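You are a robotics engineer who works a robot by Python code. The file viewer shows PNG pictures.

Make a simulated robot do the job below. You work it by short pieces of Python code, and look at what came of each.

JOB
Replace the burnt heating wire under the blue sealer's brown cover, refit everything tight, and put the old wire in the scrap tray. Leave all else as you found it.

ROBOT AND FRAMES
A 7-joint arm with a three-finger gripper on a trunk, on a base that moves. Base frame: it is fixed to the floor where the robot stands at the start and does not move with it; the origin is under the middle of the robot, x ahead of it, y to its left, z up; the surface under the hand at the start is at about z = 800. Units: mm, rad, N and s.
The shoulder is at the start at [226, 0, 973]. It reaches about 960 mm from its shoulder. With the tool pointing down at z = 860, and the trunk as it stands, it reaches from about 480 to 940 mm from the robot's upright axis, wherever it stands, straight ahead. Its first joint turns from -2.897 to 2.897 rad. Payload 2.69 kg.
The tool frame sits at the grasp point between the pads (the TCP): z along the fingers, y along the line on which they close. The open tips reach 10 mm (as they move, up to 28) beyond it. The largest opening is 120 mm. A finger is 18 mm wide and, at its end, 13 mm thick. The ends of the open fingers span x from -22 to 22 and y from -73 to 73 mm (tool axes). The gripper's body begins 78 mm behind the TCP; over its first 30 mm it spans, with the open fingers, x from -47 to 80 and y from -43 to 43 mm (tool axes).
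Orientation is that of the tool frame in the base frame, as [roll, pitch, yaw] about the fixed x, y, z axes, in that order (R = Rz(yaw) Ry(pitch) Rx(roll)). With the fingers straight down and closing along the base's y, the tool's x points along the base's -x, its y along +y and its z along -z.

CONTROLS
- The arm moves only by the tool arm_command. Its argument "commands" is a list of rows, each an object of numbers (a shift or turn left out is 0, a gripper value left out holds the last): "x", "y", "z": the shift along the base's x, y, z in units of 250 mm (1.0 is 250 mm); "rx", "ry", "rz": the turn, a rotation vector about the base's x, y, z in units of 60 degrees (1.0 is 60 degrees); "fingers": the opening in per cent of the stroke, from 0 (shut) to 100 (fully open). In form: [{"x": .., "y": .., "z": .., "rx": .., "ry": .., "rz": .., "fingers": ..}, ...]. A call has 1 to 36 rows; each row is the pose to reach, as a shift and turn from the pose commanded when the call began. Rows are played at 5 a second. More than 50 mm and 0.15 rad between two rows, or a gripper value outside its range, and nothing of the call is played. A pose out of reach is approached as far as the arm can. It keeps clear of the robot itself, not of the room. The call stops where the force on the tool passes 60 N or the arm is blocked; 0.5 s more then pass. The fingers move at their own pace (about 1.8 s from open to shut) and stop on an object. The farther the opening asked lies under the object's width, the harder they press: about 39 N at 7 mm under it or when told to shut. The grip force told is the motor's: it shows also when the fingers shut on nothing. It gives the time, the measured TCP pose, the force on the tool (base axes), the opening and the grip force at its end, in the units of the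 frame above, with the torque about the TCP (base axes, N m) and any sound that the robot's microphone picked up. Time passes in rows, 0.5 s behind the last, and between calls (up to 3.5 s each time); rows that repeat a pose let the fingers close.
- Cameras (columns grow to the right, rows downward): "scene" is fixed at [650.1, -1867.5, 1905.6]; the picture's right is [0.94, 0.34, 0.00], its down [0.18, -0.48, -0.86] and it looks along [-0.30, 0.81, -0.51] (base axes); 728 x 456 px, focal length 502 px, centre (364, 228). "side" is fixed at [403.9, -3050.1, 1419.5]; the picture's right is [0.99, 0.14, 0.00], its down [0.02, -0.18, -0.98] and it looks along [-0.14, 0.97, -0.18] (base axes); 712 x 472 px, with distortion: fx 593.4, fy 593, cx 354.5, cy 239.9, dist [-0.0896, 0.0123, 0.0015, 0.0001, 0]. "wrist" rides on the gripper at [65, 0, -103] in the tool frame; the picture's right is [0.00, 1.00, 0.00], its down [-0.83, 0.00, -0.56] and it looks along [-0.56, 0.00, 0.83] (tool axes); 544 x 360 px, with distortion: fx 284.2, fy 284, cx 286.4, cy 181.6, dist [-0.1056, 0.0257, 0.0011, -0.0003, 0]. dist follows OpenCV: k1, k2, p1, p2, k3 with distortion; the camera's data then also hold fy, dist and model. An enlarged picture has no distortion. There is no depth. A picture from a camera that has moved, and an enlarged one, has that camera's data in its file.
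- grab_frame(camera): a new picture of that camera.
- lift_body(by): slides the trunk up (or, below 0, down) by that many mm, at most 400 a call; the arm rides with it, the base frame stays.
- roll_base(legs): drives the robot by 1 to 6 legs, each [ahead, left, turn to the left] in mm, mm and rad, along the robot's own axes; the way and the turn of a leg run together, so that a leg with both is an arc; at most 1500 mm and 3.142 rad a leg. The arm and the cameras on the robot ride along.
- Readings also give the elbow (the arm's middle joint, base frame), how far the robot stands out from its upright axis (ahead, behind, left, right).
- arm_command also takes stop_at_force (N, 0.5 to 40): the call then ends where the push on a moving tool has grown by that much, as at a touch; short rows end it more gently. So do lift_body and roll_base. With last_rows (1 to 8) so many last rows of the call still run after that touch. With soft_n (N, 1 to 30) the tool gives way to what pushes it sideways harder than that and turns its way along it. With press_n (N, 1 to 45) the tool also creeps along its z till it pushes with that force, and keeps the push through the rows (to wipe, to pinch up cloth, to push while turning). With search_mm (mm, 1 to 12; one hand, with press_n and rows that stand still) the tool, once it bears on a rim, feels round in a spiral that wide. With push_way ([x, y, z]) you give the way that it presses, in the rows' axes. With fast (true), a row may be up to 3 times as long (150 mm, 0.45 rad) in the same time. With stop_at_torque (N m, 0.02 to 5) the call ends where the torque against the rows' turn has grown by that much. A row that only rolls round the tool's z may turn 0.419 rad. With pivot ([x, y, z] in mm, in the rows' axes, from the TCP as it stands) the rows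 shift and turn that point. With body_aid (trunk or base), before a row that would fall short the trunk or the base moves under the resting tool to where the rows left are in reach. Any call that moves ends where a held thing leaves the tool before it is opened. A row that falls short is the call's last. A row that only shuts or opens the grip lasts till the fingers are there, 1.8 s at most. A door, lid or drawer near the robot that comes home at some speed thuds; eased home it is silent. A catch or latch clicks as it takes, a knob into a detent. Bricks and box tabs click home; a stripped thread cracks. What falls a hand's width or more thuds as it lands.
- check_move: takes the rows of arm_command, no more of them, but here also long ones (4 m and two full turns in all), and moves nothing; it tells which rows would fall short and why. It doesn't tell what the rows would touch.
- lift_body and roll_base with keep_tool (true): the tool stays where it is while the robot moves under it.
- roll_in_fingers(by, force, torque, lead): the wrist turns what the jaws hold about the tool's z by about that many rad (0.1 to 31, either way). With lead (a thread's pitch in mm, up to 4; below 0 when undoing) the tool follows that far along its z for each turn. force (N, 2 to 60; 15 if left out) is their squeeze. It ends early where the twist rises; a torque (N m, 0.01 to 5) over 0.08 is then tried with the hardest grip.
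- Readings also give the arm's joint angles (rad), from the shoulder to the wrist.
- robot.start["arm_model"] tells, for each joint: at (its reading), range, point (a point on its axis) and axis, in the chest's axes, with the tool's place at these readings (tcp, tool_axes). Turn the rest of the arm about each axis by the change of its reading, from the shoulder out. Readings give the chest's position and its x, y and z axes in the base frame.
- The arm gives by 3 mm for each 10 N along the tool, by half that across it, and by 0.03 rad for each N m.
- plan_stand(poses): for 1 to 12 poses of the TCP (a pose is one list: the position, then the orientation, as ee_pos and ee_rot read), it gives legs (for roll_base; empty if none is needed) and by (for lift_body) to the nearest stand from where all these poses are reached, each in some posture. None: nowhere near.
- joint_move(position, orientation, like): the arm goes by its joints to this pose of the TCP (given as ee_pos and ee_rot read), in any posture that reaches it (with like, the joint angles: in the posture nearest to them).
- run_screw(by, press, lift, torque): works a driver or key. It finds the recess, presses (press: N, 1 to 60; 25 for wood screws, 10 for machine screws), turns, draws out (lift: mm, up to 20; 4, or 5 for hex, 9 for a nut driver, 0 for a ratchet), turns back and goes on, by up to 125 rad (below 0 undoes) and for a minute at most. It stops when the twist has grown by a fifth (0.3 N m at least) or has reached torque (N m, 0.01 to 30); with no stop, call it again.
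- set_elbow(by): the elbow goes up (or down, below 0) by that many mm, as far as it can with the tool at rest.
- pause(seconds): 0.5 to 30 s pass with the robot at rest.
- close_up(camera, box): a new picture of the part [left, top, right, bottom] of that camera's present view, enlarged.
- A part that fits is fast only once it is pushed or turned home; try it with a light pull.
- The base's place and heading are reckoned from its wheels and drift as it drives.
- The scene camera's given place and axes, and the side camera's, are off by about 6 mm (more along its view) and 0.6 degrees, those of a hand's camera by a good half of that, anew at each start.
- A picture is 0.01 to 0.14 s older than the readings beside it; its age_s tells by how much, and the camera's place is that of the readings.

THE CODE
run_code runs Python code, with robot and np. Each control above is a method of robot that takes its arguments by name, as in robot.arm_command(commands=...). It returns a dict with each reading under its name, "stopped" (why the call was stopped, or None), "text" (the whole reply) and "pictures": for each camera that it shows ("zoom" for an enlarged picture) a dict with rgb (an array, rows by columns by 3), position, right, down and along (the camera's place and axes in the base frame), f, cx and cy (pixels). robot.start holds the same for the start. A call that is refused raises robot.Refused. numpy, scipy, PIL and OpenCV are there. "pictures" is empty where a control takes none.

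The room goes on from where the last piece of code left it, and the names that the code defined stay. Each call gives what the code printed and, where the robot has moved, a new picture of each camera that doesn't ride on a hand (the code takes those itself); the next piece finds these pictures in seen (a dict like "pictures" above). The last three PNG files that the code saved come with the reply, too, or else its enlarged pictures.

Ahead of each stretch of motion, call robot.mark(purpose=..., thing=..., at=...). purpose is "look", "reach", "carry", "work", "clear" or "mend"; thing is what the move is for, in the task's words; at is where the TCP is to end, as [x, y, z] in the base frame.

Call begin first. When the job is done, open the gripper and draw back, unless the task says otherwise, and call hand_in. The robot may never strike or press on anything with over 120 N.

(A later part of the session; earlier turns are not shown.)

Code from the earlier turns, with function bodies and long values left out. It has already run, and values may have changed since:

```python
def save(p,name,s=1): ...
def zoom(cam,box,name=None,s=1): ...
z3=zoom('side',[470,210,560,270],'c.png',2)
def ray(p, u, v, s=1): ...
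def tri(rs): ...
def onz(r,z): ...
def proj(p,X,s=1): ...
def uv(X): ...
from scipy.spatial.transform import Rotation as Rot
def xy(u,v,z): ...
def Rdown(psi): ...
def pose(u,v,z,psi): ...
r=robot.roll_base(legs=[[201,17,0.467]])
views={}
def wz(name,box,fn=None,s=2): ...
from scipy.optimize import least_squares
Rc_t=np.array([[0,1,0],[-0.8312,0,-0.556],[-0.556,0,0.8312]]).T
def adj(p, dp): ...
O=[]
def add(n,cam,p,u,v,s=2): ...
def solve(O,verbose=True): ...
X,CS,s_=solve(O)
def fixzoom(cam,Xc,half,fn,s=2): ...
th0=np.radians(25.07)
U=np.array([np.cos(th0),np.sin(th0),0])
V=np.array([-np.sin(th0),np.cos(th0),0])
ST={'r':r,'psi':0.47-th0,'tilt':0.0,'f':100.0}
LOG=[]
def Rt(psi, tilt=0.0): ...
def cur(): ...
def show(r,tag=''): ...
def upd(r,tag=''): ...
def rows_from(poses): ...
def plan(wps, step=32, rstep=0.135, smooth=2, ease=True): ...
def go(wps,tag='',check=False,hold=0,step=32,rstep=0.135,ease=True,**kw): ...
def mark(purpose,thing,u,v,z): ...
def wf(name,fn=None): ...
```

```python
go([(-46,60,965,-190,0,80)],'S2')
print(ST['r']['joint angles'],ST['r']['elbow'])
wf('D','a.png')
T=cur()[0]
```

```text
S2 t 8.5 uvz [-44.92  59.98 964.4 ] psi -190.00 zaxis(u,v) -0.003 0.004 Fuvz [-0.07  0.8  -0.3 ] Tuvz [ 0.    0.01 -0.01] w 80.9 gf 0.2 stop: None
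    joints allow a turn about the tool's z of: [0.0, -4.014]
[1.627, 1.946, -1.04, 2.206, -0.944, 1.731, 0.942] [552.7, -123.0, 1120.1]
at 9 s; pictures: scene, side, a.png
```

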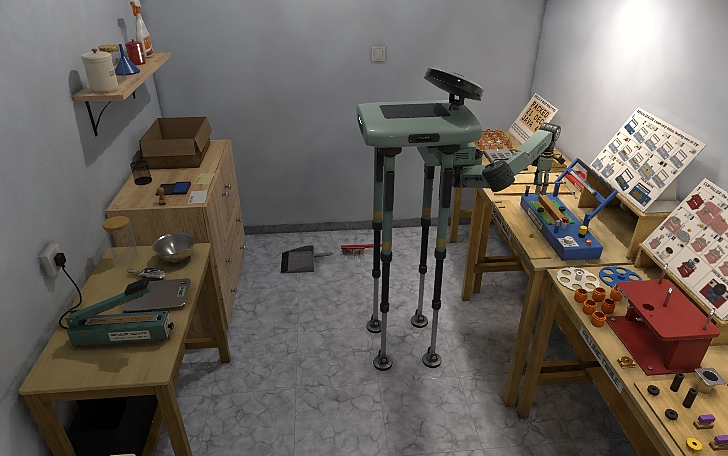

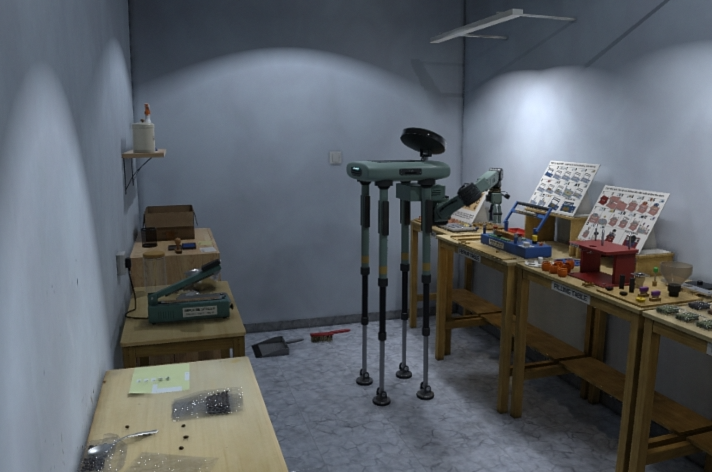

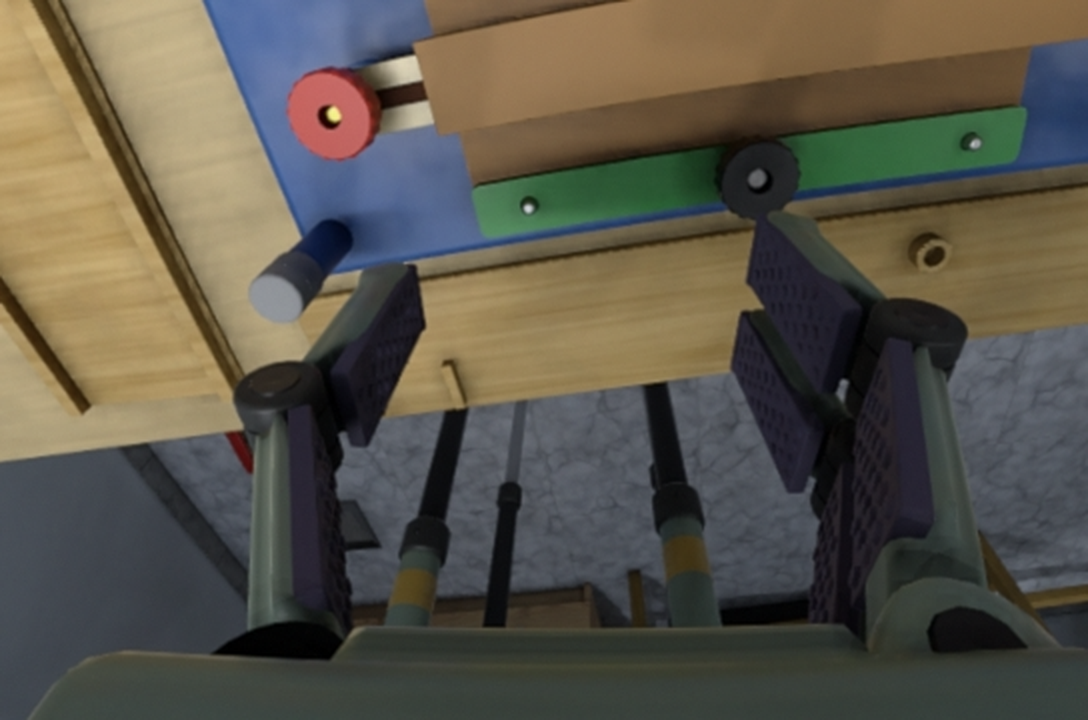

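```python
wz('D1',[120,15,290,130],'a.png');wz('D2',[345,35,525,155],'b.png');wz('D3',[180,95,420,255],'c.png')
f3=fixzoom('scene',T+[0,0,30],60,None); f4=fixzoom('side',T+[0,0,30],60,None)
```

```text
at 9 s; pictures: a.png, b.png, c.png
```

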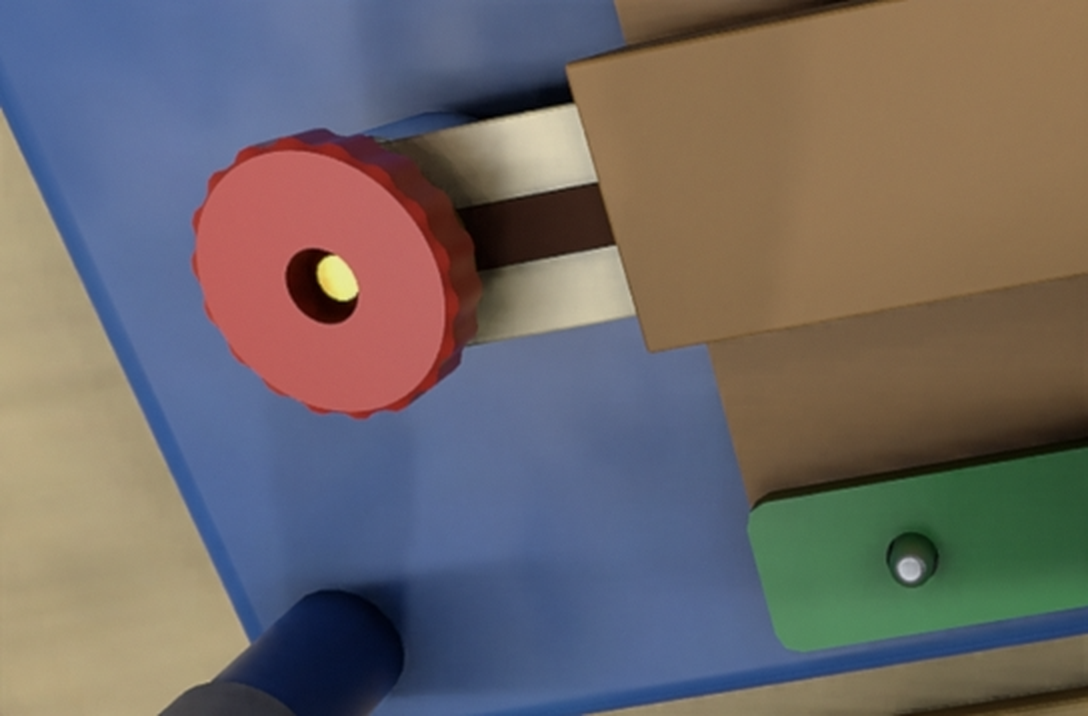

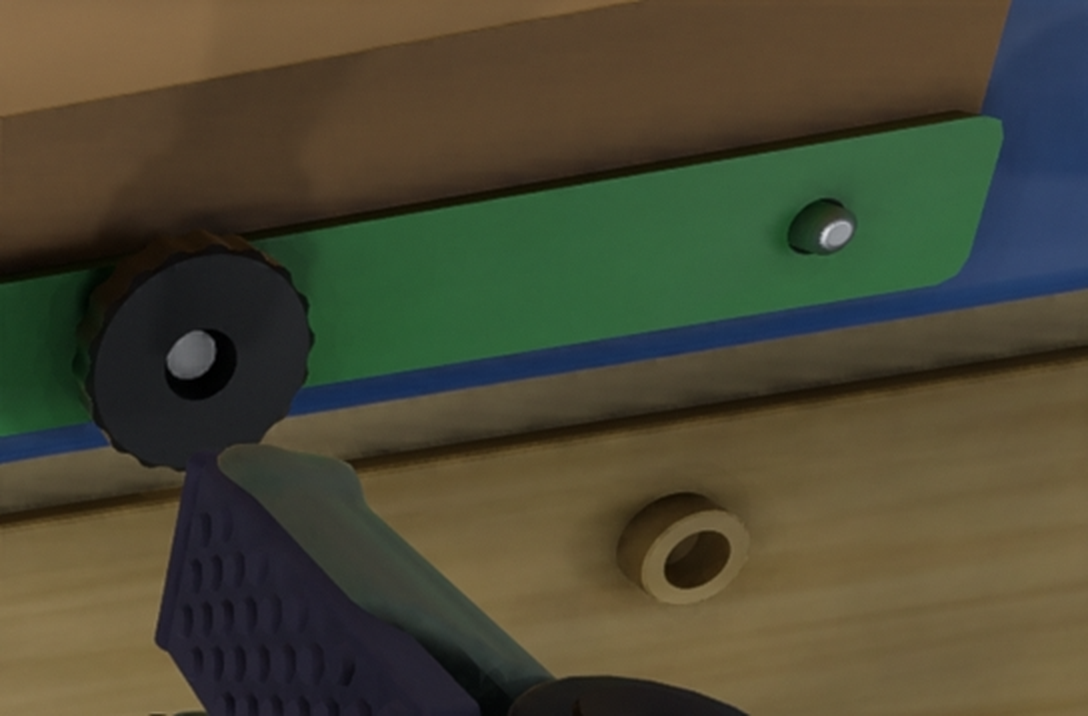

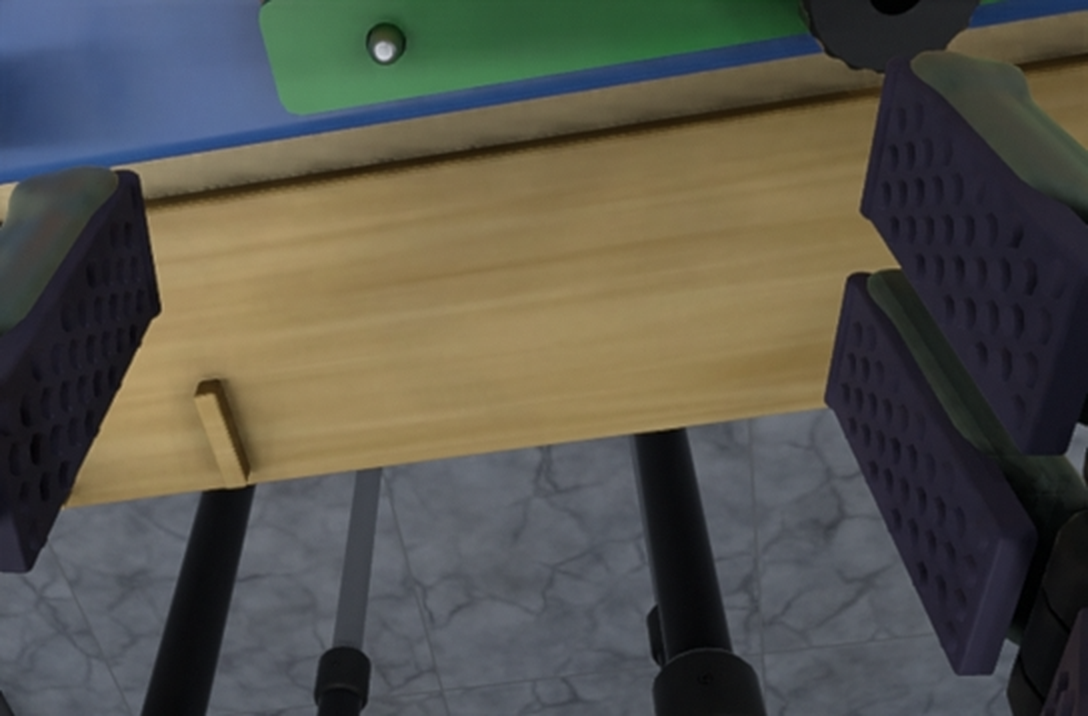

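```python
save(f4,'a.png',2);save(views['Bf1'],'b.png',2);save(views['Bf2'],'c.png',2)
```

```text
at 9 s; pictures: a.png, b.png, c.png
```

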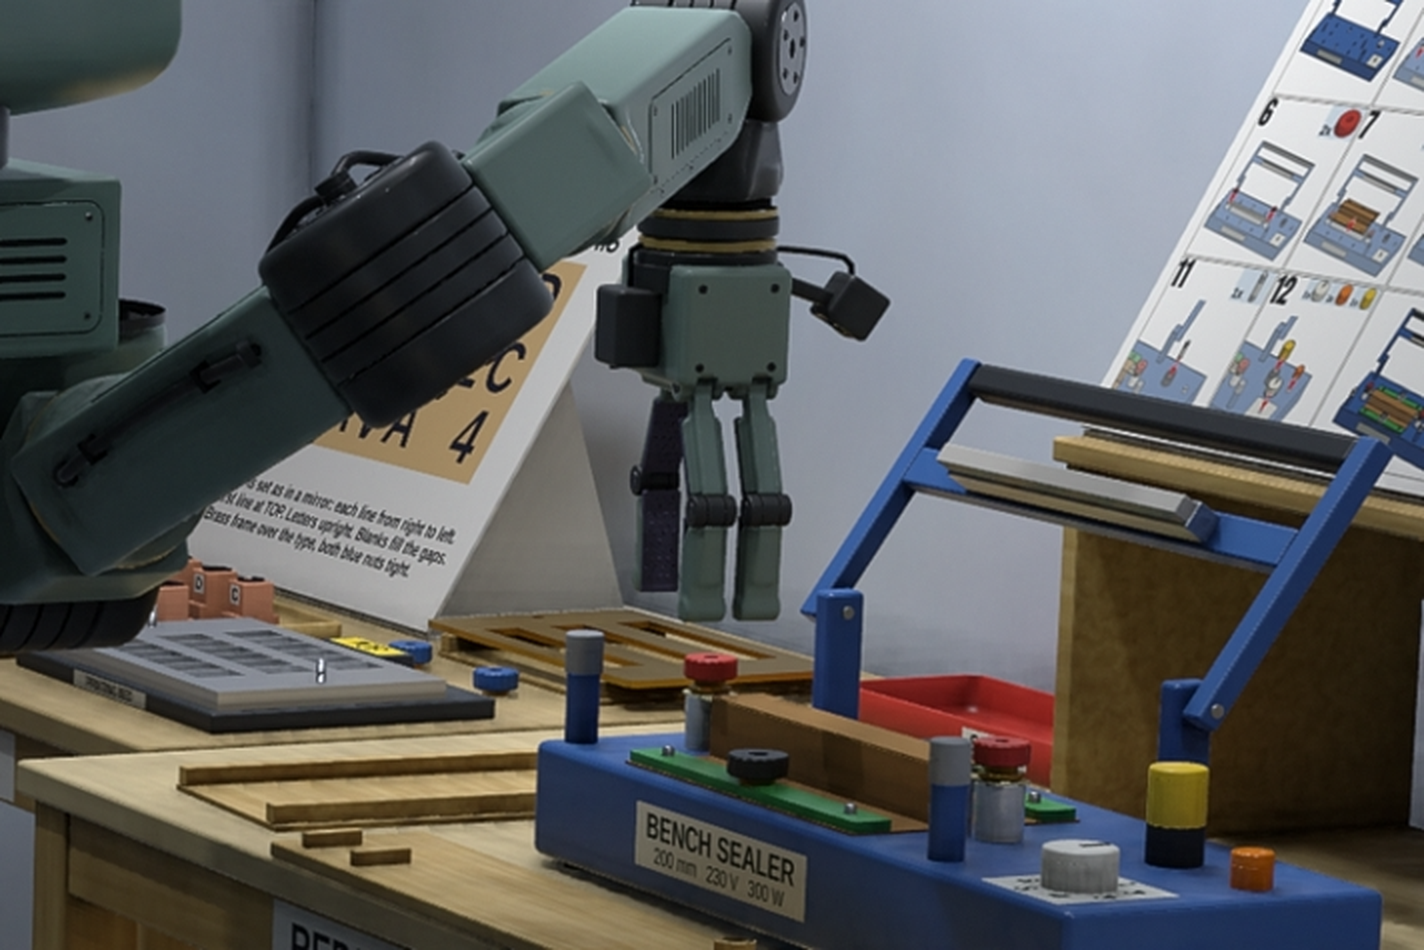

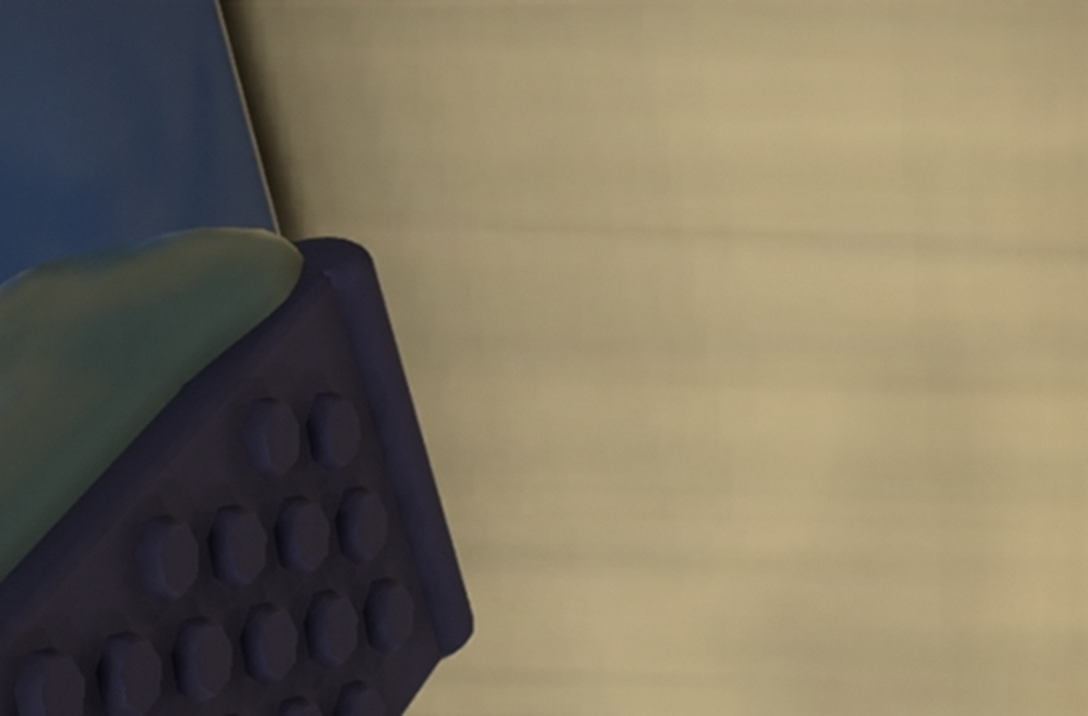

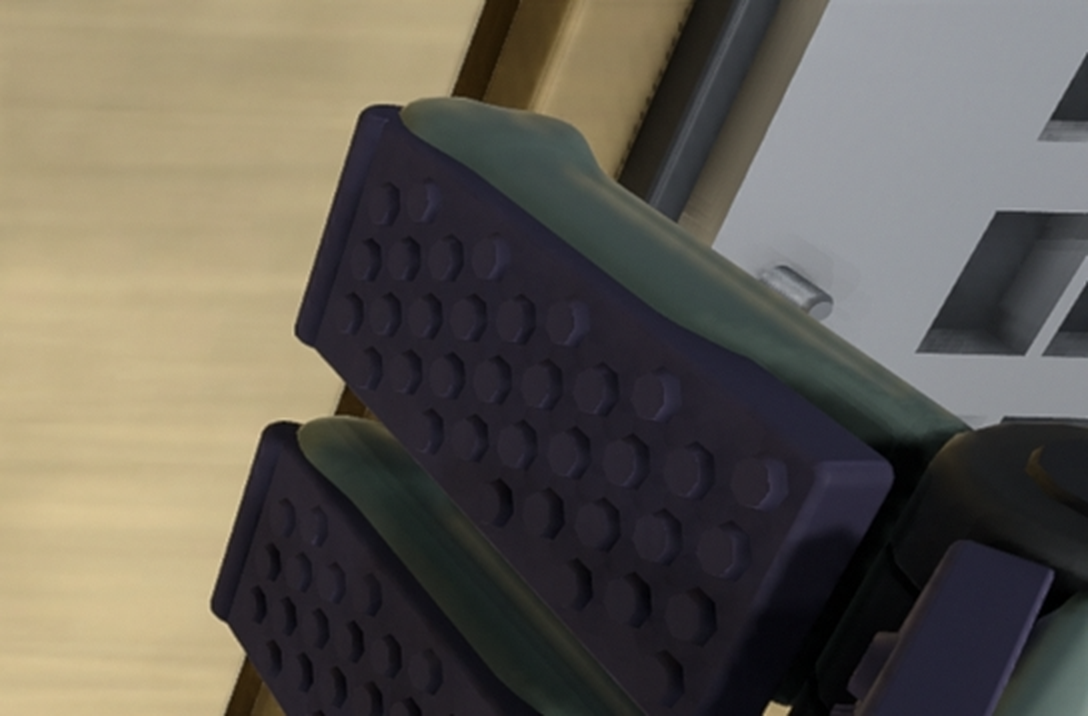

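```python
O2=[o for o in O if o[1]!='wrist0']
O2=[(n,('B' if cam=='wrist' else cam),p,u,v,s) for n,cam,p,u,v,s in O2]
def ad(view,**kw):
    for n,(u,v) in kw.items(): O2.append((n,view[0] if view[1:2]!='_' else view[0],views[view],u,v,2))
ad('C1',redL=(545,277),pinFL=(165,566),pinBL=(909,395),ridgeFL=(429,446),ridgeBL=(662,395))
ad('C2',blkF=(322,220),blkB=(881,112),pinFR=(390,455),pinBR=(868,372),ridgeFR=(592,571),ring=(86,383))
ad('C3',bumpL=(935,610))
ad('D1',redL=(322,285),pinFL=(910,570),ridgeBL=(567,66),ridgeFL=(649,351))
ad('D2',blkF=(200,364),pinFR=(836,235),ring=(696,559))
O2.append(('ring','side',z3,430,637,2))
def toolcam(p,dp):  # camera of picture p expressed in the tool frame
    q={k:v for k,v in p.items() if k!='rgb'};q['position']=np.array([65,0,-103.]);q['right'],q['down'],q['along']=Rc_t.T
    return adj(q,dp)
FO=[(views['Bf1'],(9,-60,10),369,244),(views['Bf1'],(-9,-60,10),475,643),(views['Bf2'],(22,60,10),364,105),(views['Bf2'],(4,60,10),294,338),(views['Bf2'],(-4,60,10),265,423),(views['Bf2'],(-22,60,10),210,612)]
def solve2(O,verbose=True,fw=8.0):
    names=sorted({o[0] for o in O}); vs=sorted({o[1] for o in O}-{'scene','side'})
    X0=np.array([tri([ray(o[2],o[3],o[4],o[5]) for o in O if o[0]==n])[0] for n in names]);nv=len(vs);k0=18+6*nv
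    def cam(x,c,p):
        if c=='scene': return adj(p,x[6:12])
        if c=='side': return adj(p,x[12:18])
        i=18+6*vs.index(c); return adj(p,x[0:6]+x[i:i+6])
    def res(x):
        X=x[k0:].reshape(-1,3);r=[]
        for n,c,p,u,v,s in O: r+=list((proj(cam(x,c,p),X[names.index(n)],s)-[u,v])/1.5)
        for p,P,u,v in FO: r+=list((proj(toolcam(p,x[:6]),P,2)-[u,v])/fw)
        r+=list(x[0:3]/0.005)+list(x[3:6]/2.5)
        for k in (6,12): r+=list(x[k:k+3]/0.01)+list(x[k+3:k+6]/8)
        for i in range(nv): r+=list(x[18+6*i:21+6*i]/0.0015)+list(x[21+6*i:24+6*i]/0.4)
        return np.array(r)
    s=least_squares(res,np.r_[np.zeros(k0),X0.ravel()],x_scale='jac')
    X=dict(zip(names,s.x[k0:].reshape(-1,3)));cov=np.linalg.inv(s.jac.T@s.jac);sd=np.sqrt(np.diag(cov))
    if verbose:
        print('rms',np.sqrt(np.mean(s.fun**2)));print('mount',np.round(s.x[:6],4).tolist(),np.round(sd[:6],4).tolist())
        for i,v in enumerate(vs): print(v,np.round(s.x[18+6*i:24+6*i],4).tolist())
        print('finger res',s.fun[2*len(O):2*len(O)+2*len(FO)]*fw)
        for i,n in enumerate(names): print(n,uv(X[n]),sd[k0+3*i:k0+3*i+3])
    return X,{'wrist':s.x[:6],'scene':s.x[6:12],'side':s.x[12:18]},s
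X,CS,s_=solve2(O2)
```

```text
rms 0.5908576081769884
mount [-0.0017, -0.0033, -0.0013, -1.7832, 0.079, -0.7781] [0.0016, 0.0018, 0.0016, 0.3396, 0.2856, 0.3643]
B [-0.0013, -0.0013, 0.0004, -0.1894, 0.3503, -0.1683]
C [0.0016, -0.0001, 0.0013, 0.2296, -0.5378, -0.4014]
D [-0.0006, 0.0025, -0.0023, 0.5143, 0.2356, 0.6316]
finger res [-5.53  2.43 -1.54 -8.77 -1.56  3.31 -1.53 -0.11 -0.24  5.79 -1.26  0.58]
barL [ 106.38   94.42 1003.83] [0.78 3.38 1.29]
barR [ 103.27 -102.04 1005.06] [0.9  3.24 1.39]
blkB [ 49.23  -0.49 878.71] [0.53 0.64 0.69]
blkF [-44.51  -1.17 878.73] [0.45 0.57 0.64]
bumpL [-46.03 158.37 909.73] [0.35 0.37 0.65]
bumpR [ -44.73 -159.27  910.96] [0.68 2.32 1.13]
eyeF [232.89 446.89 810.36] [1.13 1.59 1.51]
eyeN [219.66 196.8  812.32] [0.84 0.66 0.93]
hingeL [ 81.67 135.24 917.95] [0.65 3.19 1.29]
hingeR [  83.38 -166.04  918.19] [0.85 2.89 1.42]
levTL [ 158.33  160.89 1033.71] [0.92 3.99 1.41]
levTR [ 160.96 -158.57 1032.95] [1.15 3.72 1.61]
pinBL [ 48.85  78.62 868.14] [0.49 0.48 0.69]
pinBR [ 49.52 -80.33 868.02] [0.59 0.81 0.72]
pinFL [-44.97  78.39 868.39] [0.39 0.43 0.64]
pinFR [-44.69 -81.02 868.45] [0.54 0.76 0.67]
redL [  2.23 123.58 902.05] [0.36 0.37 0.58]
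redR [   3.82 -124.03  902.36] [0.66 2.24 1.14]
ridgeBL [ 15.47  98.27 887.69] [0.39 0.41 0.63]
ridgeFL [-10.96  98.45 887.34] [0.37 0.4  0.61]
ridgeFR [-10.59 -99.39 888.32] [0.59 0.89 0.7 ]
ring [-114.34 -104.91  816.21] [0.65 0.93 0.82]
at 9 s; pictures: none, as the robot has not moved
```

```python
def wr(name,u,v,s=2): return ray(adj(views[name],CS['wrist']),u,v,s)
def wp(name,u,v,z): return uv(onz(wr(name,u,v),z))
def tr(name,u,v,s=2): return ray(toolcam(views[name],CS['wrist']),u,v,s)
def onplane(r,ax,val): o,d=r; return o+d*(val-o[ax])/d[ax]
def hz(p,cam,u,v,uu,vv,s=2):  # height where the ray passes the vertical line (uu,vv)
    o,d=ray(adj(p,CS[cam]),u,v,s);P=xy(uu,vv,0);t=((P-o)[:2]@d[:2])/(d[:2]@d[:2]);return (o+t*d)[2]
for x_,y_,u,v in [(9,-40.45,138,170),(-9,-40.45,161,311),(22,40.45,889,57),(4,40.45,861,213),(-4,40.45,848,273),(-22,40.45,825,402)]:
    print(x_,onplane(tr('D3',u,v),0,x_),onplane(tr('D3',u,v),1,y_))
c_=wp('D2',200,364,878.7)
for u,v in [(313,338),(215,251),(93,380),(150,466),(236,352)]: print('blk r',np.linalg.norm(wp('D2',u,v,878.7)-c_))
c_=wp('D1',322,285,902)
for u,v in [(193,262),(362,418),(445,300),(290,151),(358,290)]: print('red r',np.linalg.norm(wp('D1',u,v,902)-c_))
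print('stud blk',hz(views['D2'],'wrist',191,354,-44.5,-1.2),'stud red',hz(views['D1'],'wrist',337,277,2.2,123.6),hz(views['C1'],'wrist',534,260,2.2,123.6))
for n,a_,b_ in [('bar corner',('C1',62,440),('D1',790,648)),('flange corner',('C1',47,417),('B2',140,92)),('flangeB',('C1',971,197),('B2',402,617)),('pin base',('C1',165,551),('D1',912,558)),('plank',('C3',556,90),('B',352,25))]:
    X_,e=tri([wr(*a_),wr(*b_)]);print(n,uv(X_),e)
s1=fixzoom('side',xy(-45,0,880),14,'a.png');s2=fixzoom('side',xy(2,-124,885),14,'b.png');s3=fixzoom('scene',xy(2,-124,885),14,'c.png')
```

```text
9 [  9.   -40.63  24.16] [  9.26 -40.45  23.57]
-9 [ -9.  -40.6  23.8] [ -8.71 -40.45  23.31]
22 [22.   40.79 23.91] [22.34 40.45 22.9 ]
4 [ 4.   40.87 23.73] [ 4.6  40.45 22.48]
-4 [-4.   40.84 24.25] [-3.37 40.45 23.08]
-22 [-22.    40.8   23.68] [-21.29  40.45  22.65]
blk r 13.543246851677852
blk r 13.237791871553872
blk r 13.027796435678185
blk r 13.512412580120763
blk r 4.38500312166988
red r 12.00724968714907
red r 12.373089834052731
red r 11.64432572423723
red r 11.40253067278036
red r 3.391436254369184
stud blk 872.6074201978879 stud red 899.1837924542216 899.170453174138
bar corner [-53.51  97.61 865.71] [0.8, 0.8]
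flange corner [-55.82  96.69 856.55] [0.7, 0.7]
flangeB [ 61.44  96.26 855.17] [0.8, 0.8]
pin base [-44.26  78.87 866.78] [1.0, 1.0]
plank [-94.6  221.6  797.73] [0.6, 0.6]
at 9 s; pictures: a.png, b.png, c.png
```

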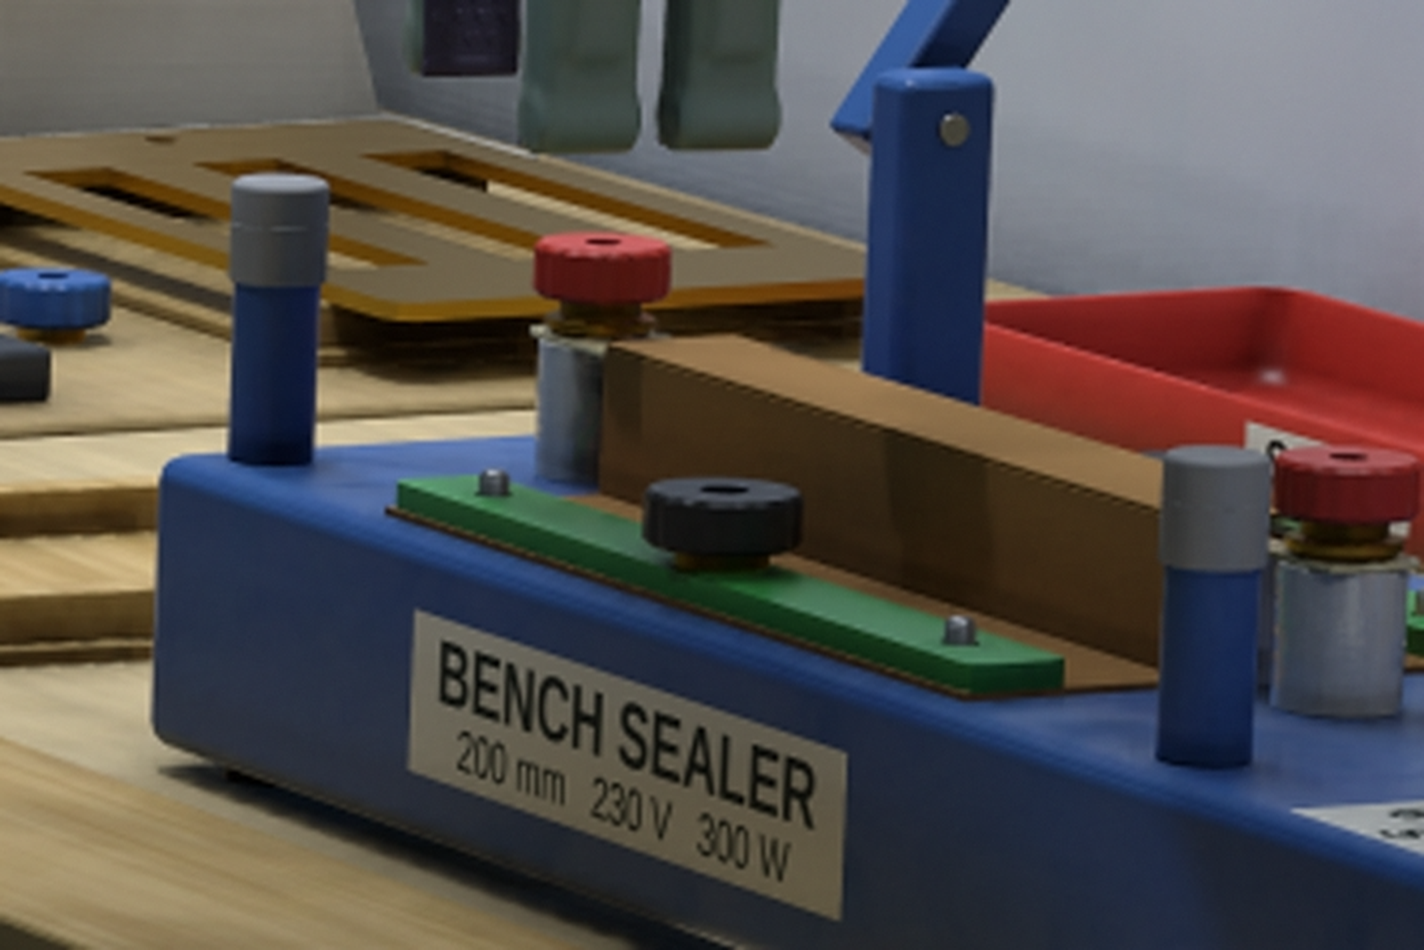

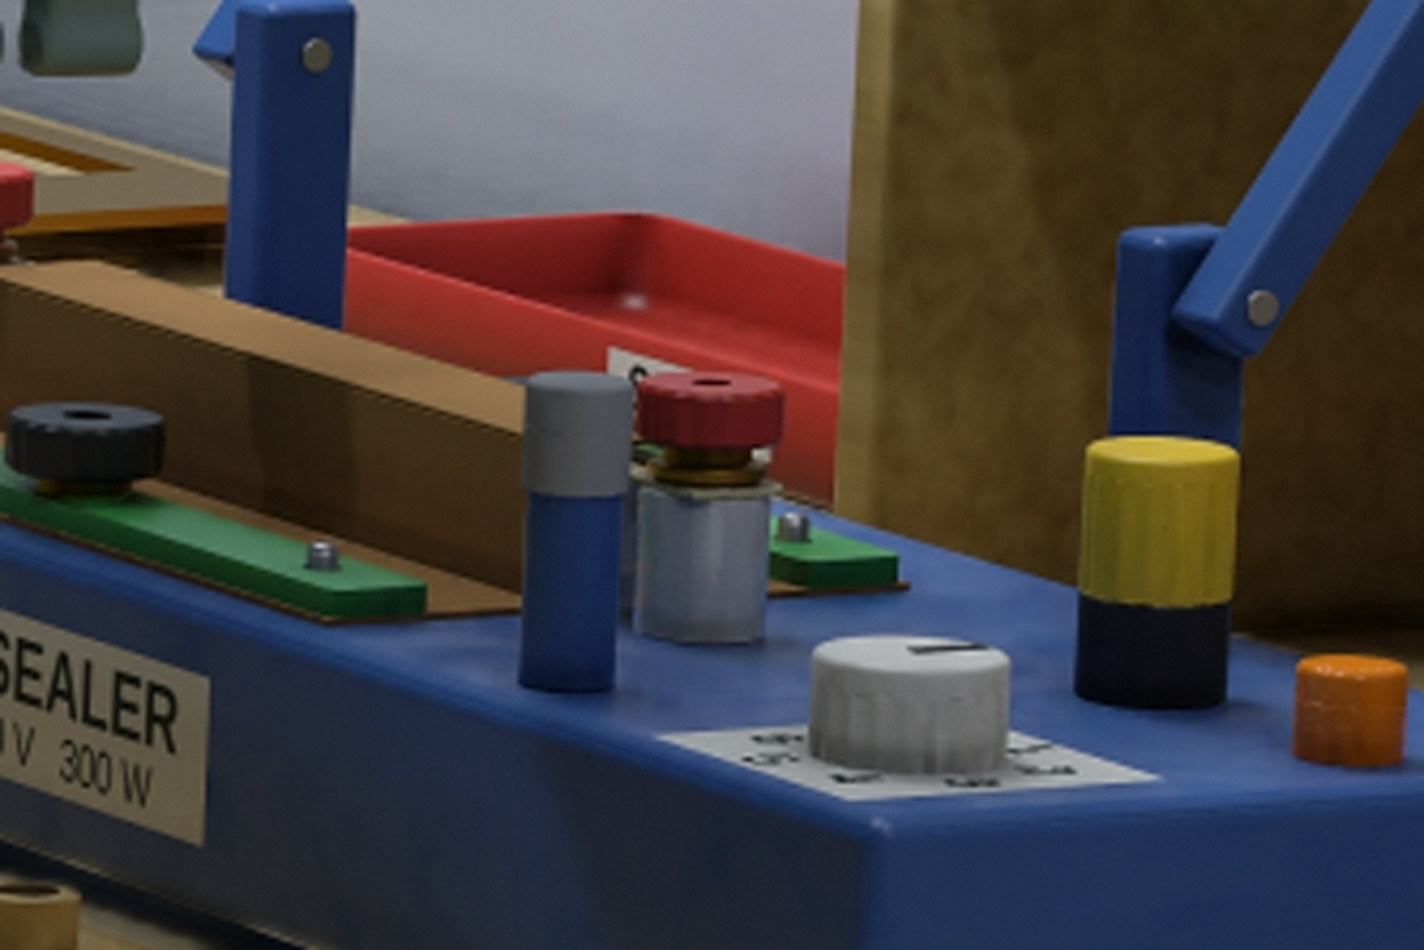

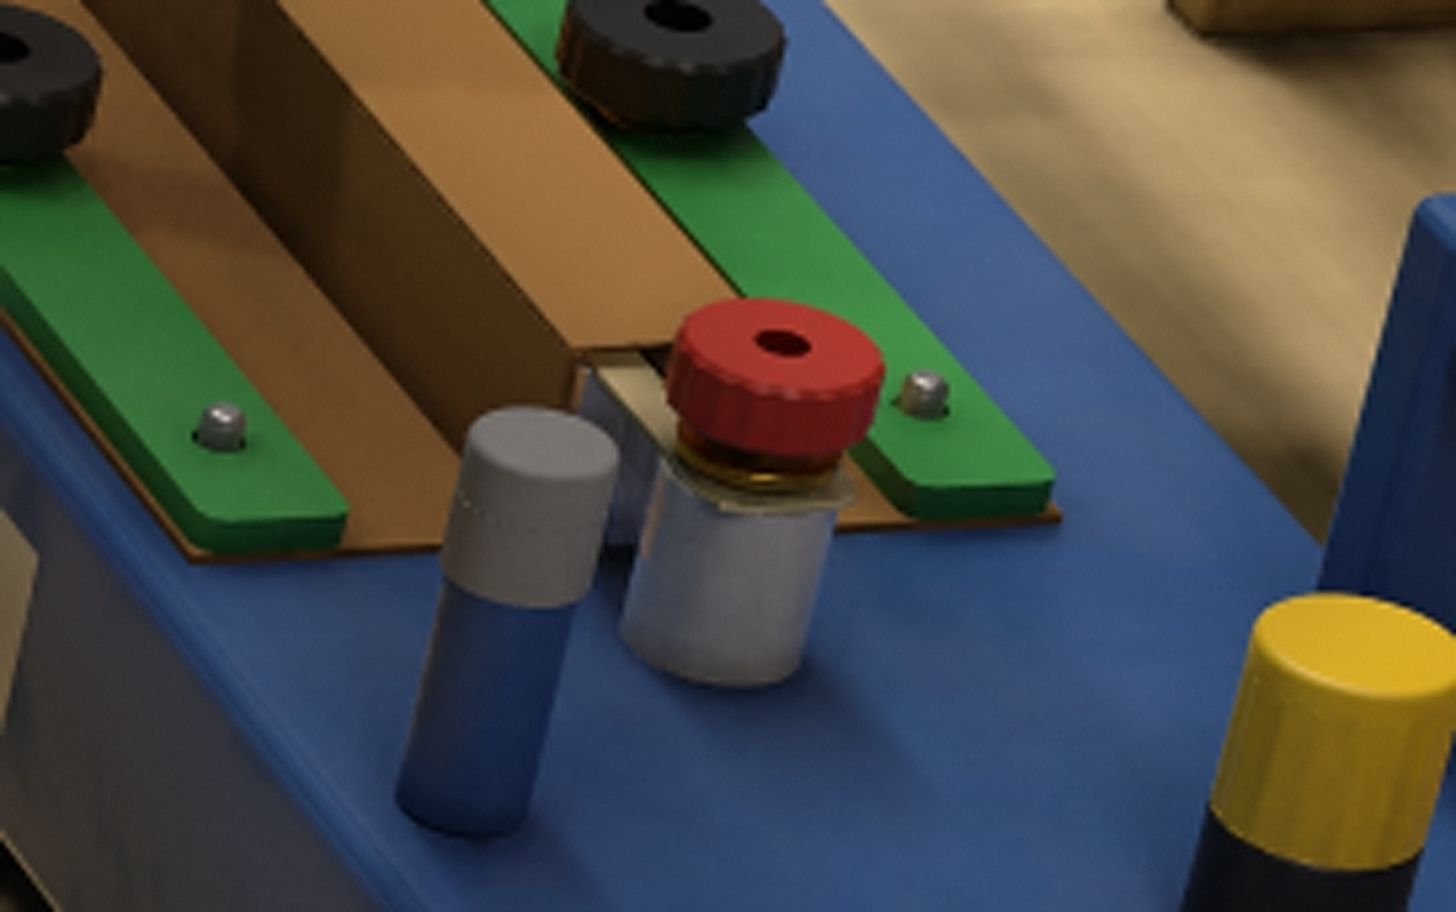

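```python
go([(-45,10,935,-265,0,48),(-44.6,-1.1,916,-285,0,42)],'S3')
print(ST['r']['joint angles'],ST['r']['elbow'])
wf('E','a.png');wz('E1',[200,75,380,195],'b.png')
```

```text
S3 t 11.8 uvz [-44.79  -1.35 916.4 ] psi -285.23 zaxis(u,v) -0.000 0.001 Fuvz [-0.2 -0.9  1.4] Tuvz [ 0.   -0.01 -0.03] w 42.5 gf 0.1 stop: None
    joints allow a turn about the tool's z of: [0.0, -5.585]
[1.773, 1.943, -1.203, 2.22, -1.054, 1.618, 2.396] [509.6, -144.4, 1114.5]
at 12 s; pictures: scene, side, a.png, b.png
```

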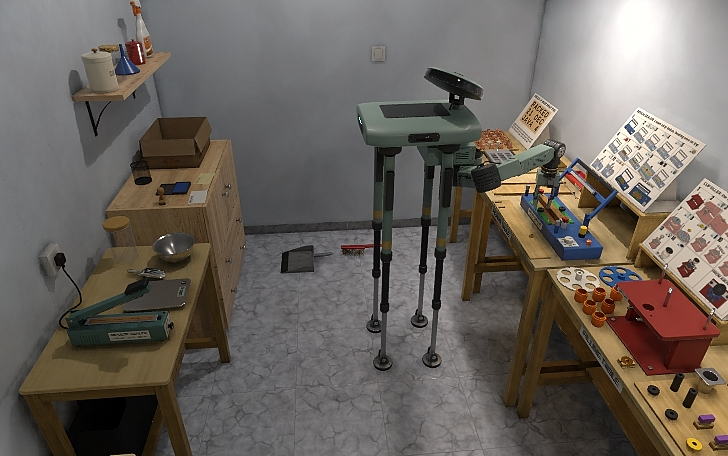

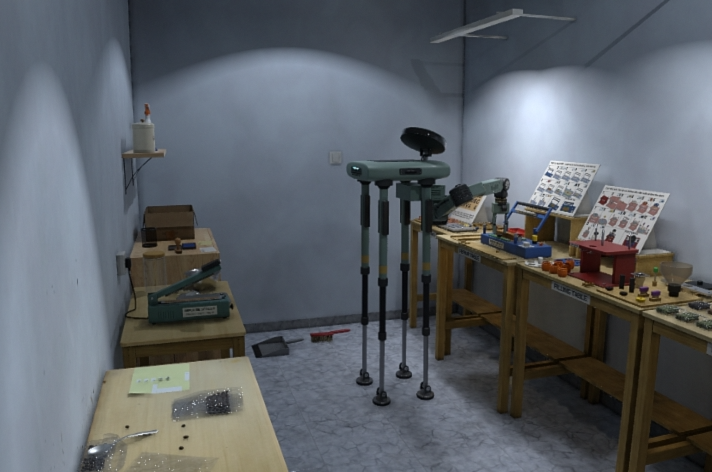

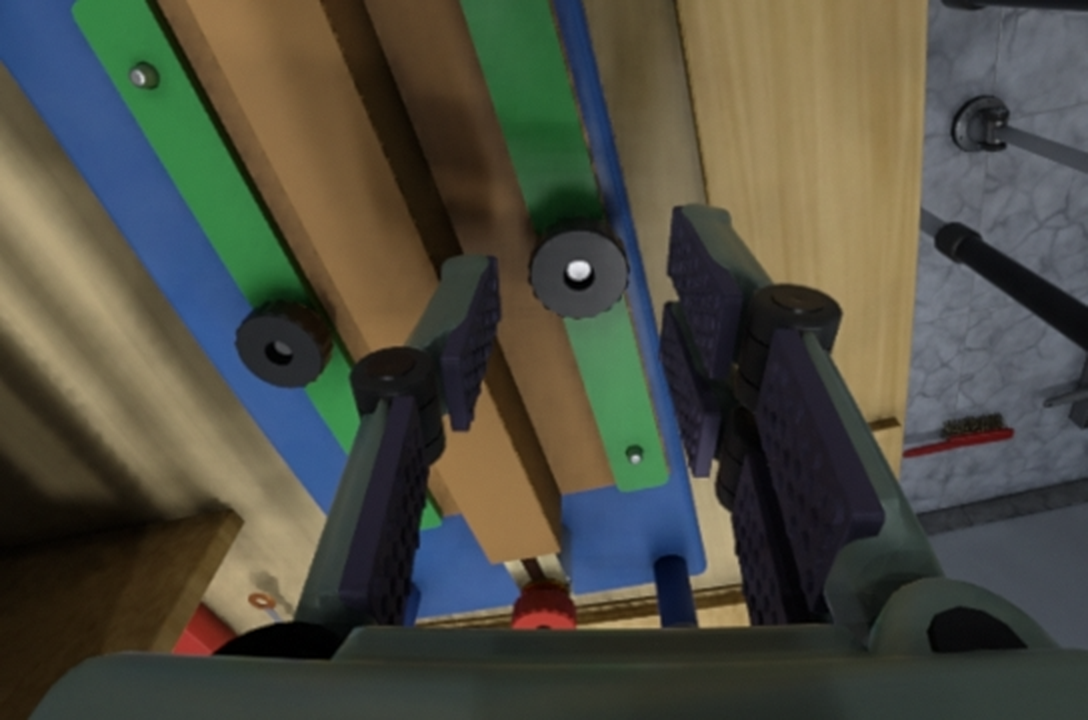

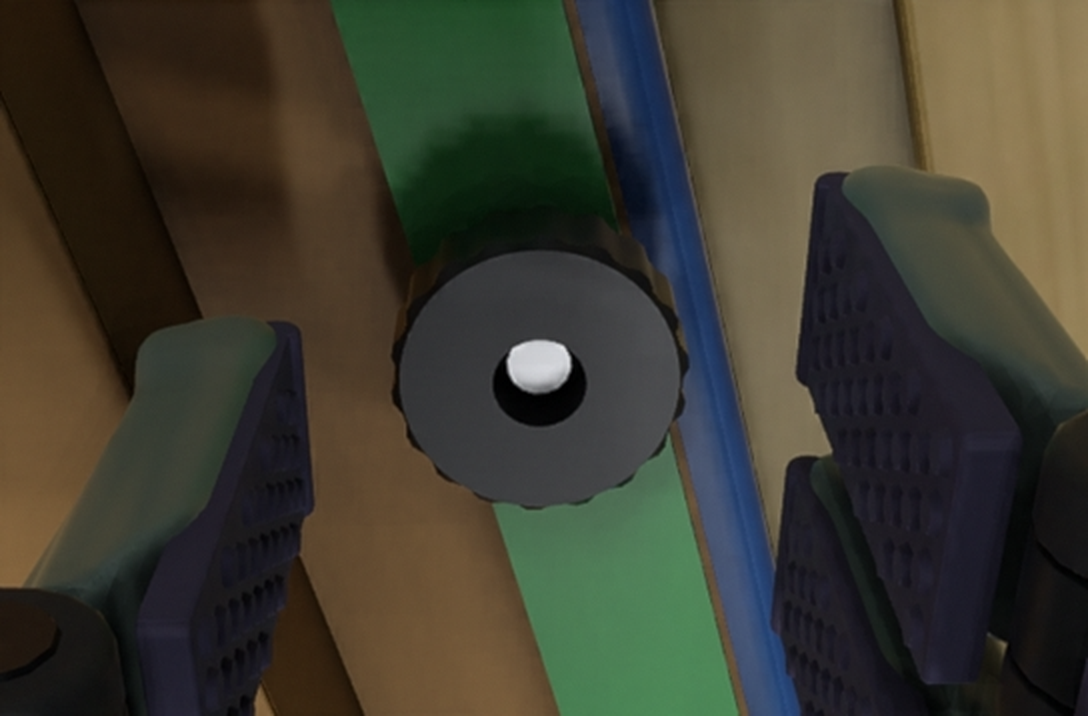

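```python
wz('E2',[40,15,190,205],'a.png');wz('E3',[230,205,380,315],'b.png')
for x_,u,v in [(9,298,321),(-9,316,513),(22,815,173),(4,795,382),(-4,787,457),(-22,771,627)]: print(x_,onplane(tr('E1',u,v),0,x_))
print(wp('E1',539,383,878.7), onplane(tr('E1',539,383),2,916.4-878.7))
```

```text
9 [  9.   -21.51  29.  ]
-9 [ -9.   -21.07  27.49]
22 [22.   21.44 28.59]
4 [ 4.   21.33 27.58]
-4 [-4.   21.52 28.95]
-22 [-22.    21.51  28.43]
[-44.32  -0.44 878.7 ] [-0.85 -0.77 37.7 ]
at 12 s; pictures: a.png, b.png
```

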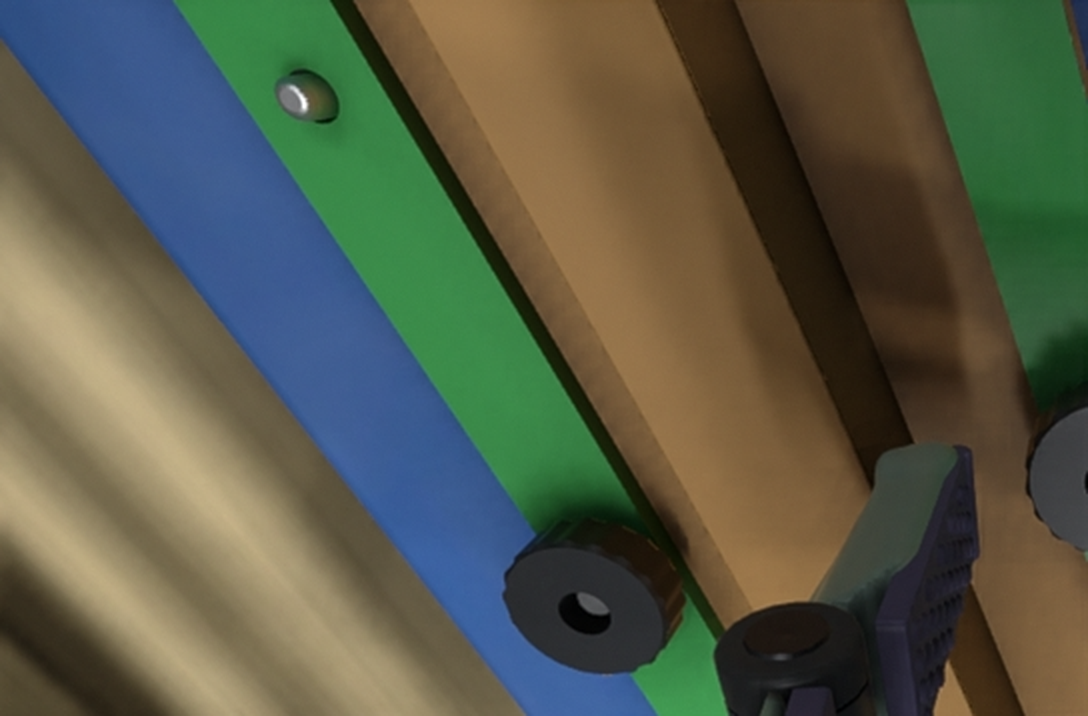

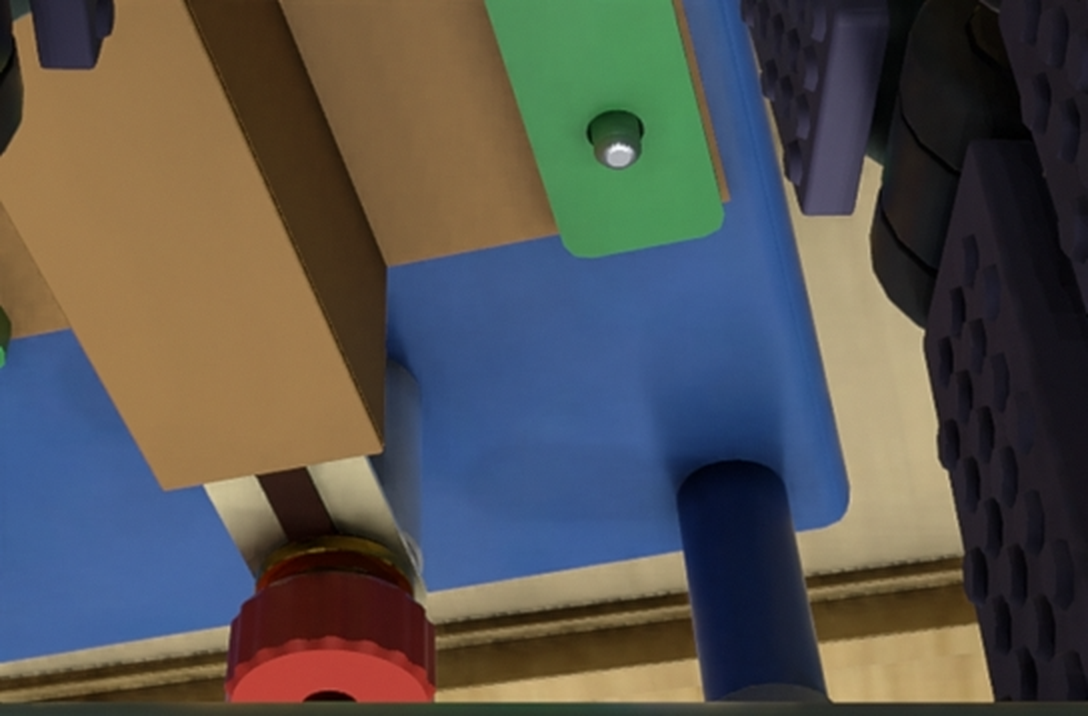

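```python
ad('E1',blkF=(539,383));ad('E2',blkB=(584,612),pinBR=(290,97));ad('E3',pinFL=(620,155),ridgeFL=(384,452),ridgeBL=(165,490))
FO+= [(views['E1'],P,u,v) for P,u,v in [((9,-21.3,28.2),298,321),((22,21.3,28.2),815,173),((-4,21.3,28.2),787,457)]]
X,CS,s_=solve2(O2)
print('stud blk',hz(views['E1'],'wrist',539,366,*uv(X['blkF'])[:2]))
print('bar top',hz(views['E3'],'wrist',616,130,*uv(X['pinFL'])[:2]))
go([(-44.5,-1,896,-285,0,36),(-44.5,-1,896,-170,0,36)],check=True)
go([(-44.5,-1,896,-285,0,36),(-44.5,-1,896,-310,0,36)],check=True)
```

```text
rms 0.660940246269585
mount [-0.0019, -0.0017, -0.0, -2.1508, 0.1103, -0.6449] [0.0014, 0.0015, 0.0014, 0.2903, 0.2569, 0.3453]
B [-0.0018, -0.0029, -0.0005, -0.4526, 0.5308, -0.3835]
C [0.0009, 0.0004, 0.0013, 0.1423, -0.4785, -0.496]
D [-0.0005, 0.0029, -0.0036, 0.3398, 0.4699, 0.3114]
E [0.0009, -0.0004, 0.0024, -0.0076, -0.3762, 0.7015]
finger res [-4.46  2.04 -0.25 -8.53  0.85  1.19  0.69 -2.02  1.91  3.96  0.75 -1.1   2.39  2.93  0.51  0.08  0.06  2.7 ]
barL [ 106.34   94.16 1004.79] [0.71 3.38 1.22]
barR [ 103.28 -102.44 1005.95] [0.83 3.22 1.29]
blkB [ 49.2   -0.88 879.22] [0.39 0.42 0.54]
blkF [-44.42  -1.04 879.37] [0.32 0.35 0.5 ]
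bumpL [-46.02 158.41 910.63] [0.3  0.33 0.54]
bumpR [ -44.7  -159.53  911.78] [0.59 2.23 1.06]
eyeF [232.01 445.8  811.87] [1.08 1.47 1.43]
eyeN [219.3  196.42 813.3 ] [0.77 0.56 0.85]
hingeL [ 81.56 135.05 918.89] [0.6  3.19 1.23]
hingeR [  83.36 -166.45  919.02] [0.77 2.85 1.31]
levTL [ 158.26  160.61 1034.71] [0.84 3.97 1.34]
levTR [ 160.96 -159.1  1033.85] [1.06 3.7  1.48]
pinBL [ 48.76  78.57 868.92] [0.4  0.37 0.59]
pinBR [ 49.71 -80.62 868.92] [0.46 0.47 0.57]
pinFL [-44.85  78.52 869.3 ] [0.3  0.31 0.5 ]
pinFR [-44.59 -80.81 869.14] [0.41 0.53 0.56]
redL [  2.11 123.6  902.86] [0.29 0.3  0.48]
redR [   3.82 -124.32  903.19] [0.57 2.18 1.05]
ridgeBL [ 15.29  98.37 888.59] [0.3  0.31 0.5 ]
ridgeFL [-11.07  98.6  888.28] [0.29 0.3  0.48]
ridgeFR [-10.56 -99.45 889.01] [0.48 0.66 0.59]
ring [-114.15 -104.81  816.96] [0.5  0.72 0.71]
stud blk 876.4792919619936
bar top 866.1560013424893
18 every row is in reach
6 every row is in reach
at 12 s; pictures: scene, side
```

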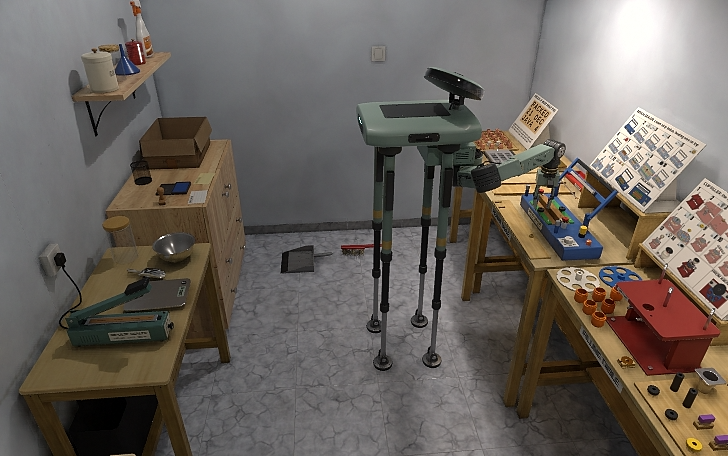

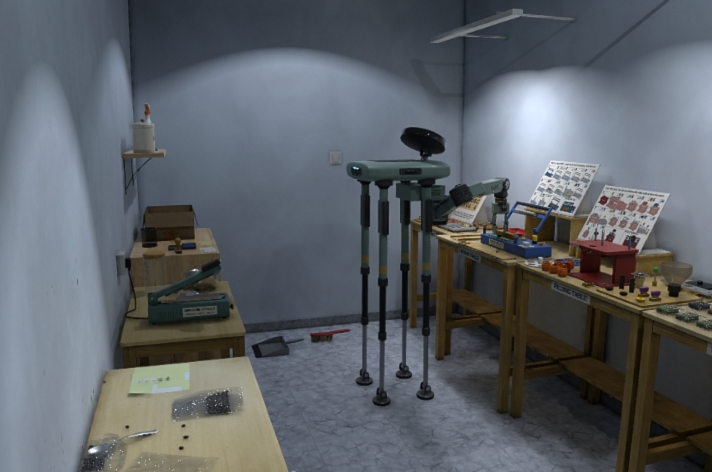

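```python
go([(-44.4,-0.9,915.5,-285,0,34),(-44.4,-0.9,898,-285,0,34)],'down',step=6,stop_at_force=8)
if ST['r']['stopped'] is None:
    r=robot.arm_command(commands=[{'fingers':20/1.2}]*4);ST['f']=20/1.2;upd(r,'grip')
wz('t',[200,75,380,195],'a.png');s1=fixzoom('side',xy(-45,0,890),16,'b.png')
```

```text
down t 13.2 uvz [-44.9   -0.41 896.2 ] psi -284.65 zaxis(u,v) -0.000 0.001 Fuvz [ 0.05 -0.13  0.  ] Tuvz [ 0.05 -0.02  0.01] w 33.8 gf 0.0 stop: None
    joints allow a turn about the tool's z of: [0.175, -5.585]
grip t 14.5 uvz [-44.39  -1.43 895.6 ] psi -284.83 zaxis(u,v) 0.001 -0.002 Fuvz [ 6.53 -3.27 -0.2 ] Tuvz [-0.03 -0.22 -0.02] w 26.6 gf 30.0 stop: None
    mean force: [4.7, 0.49, -0.36] | joints allow a turn about the tool's z of: [0.175, -5.585]
at 15 s; pictures: scene, side, a.png, b.png
```

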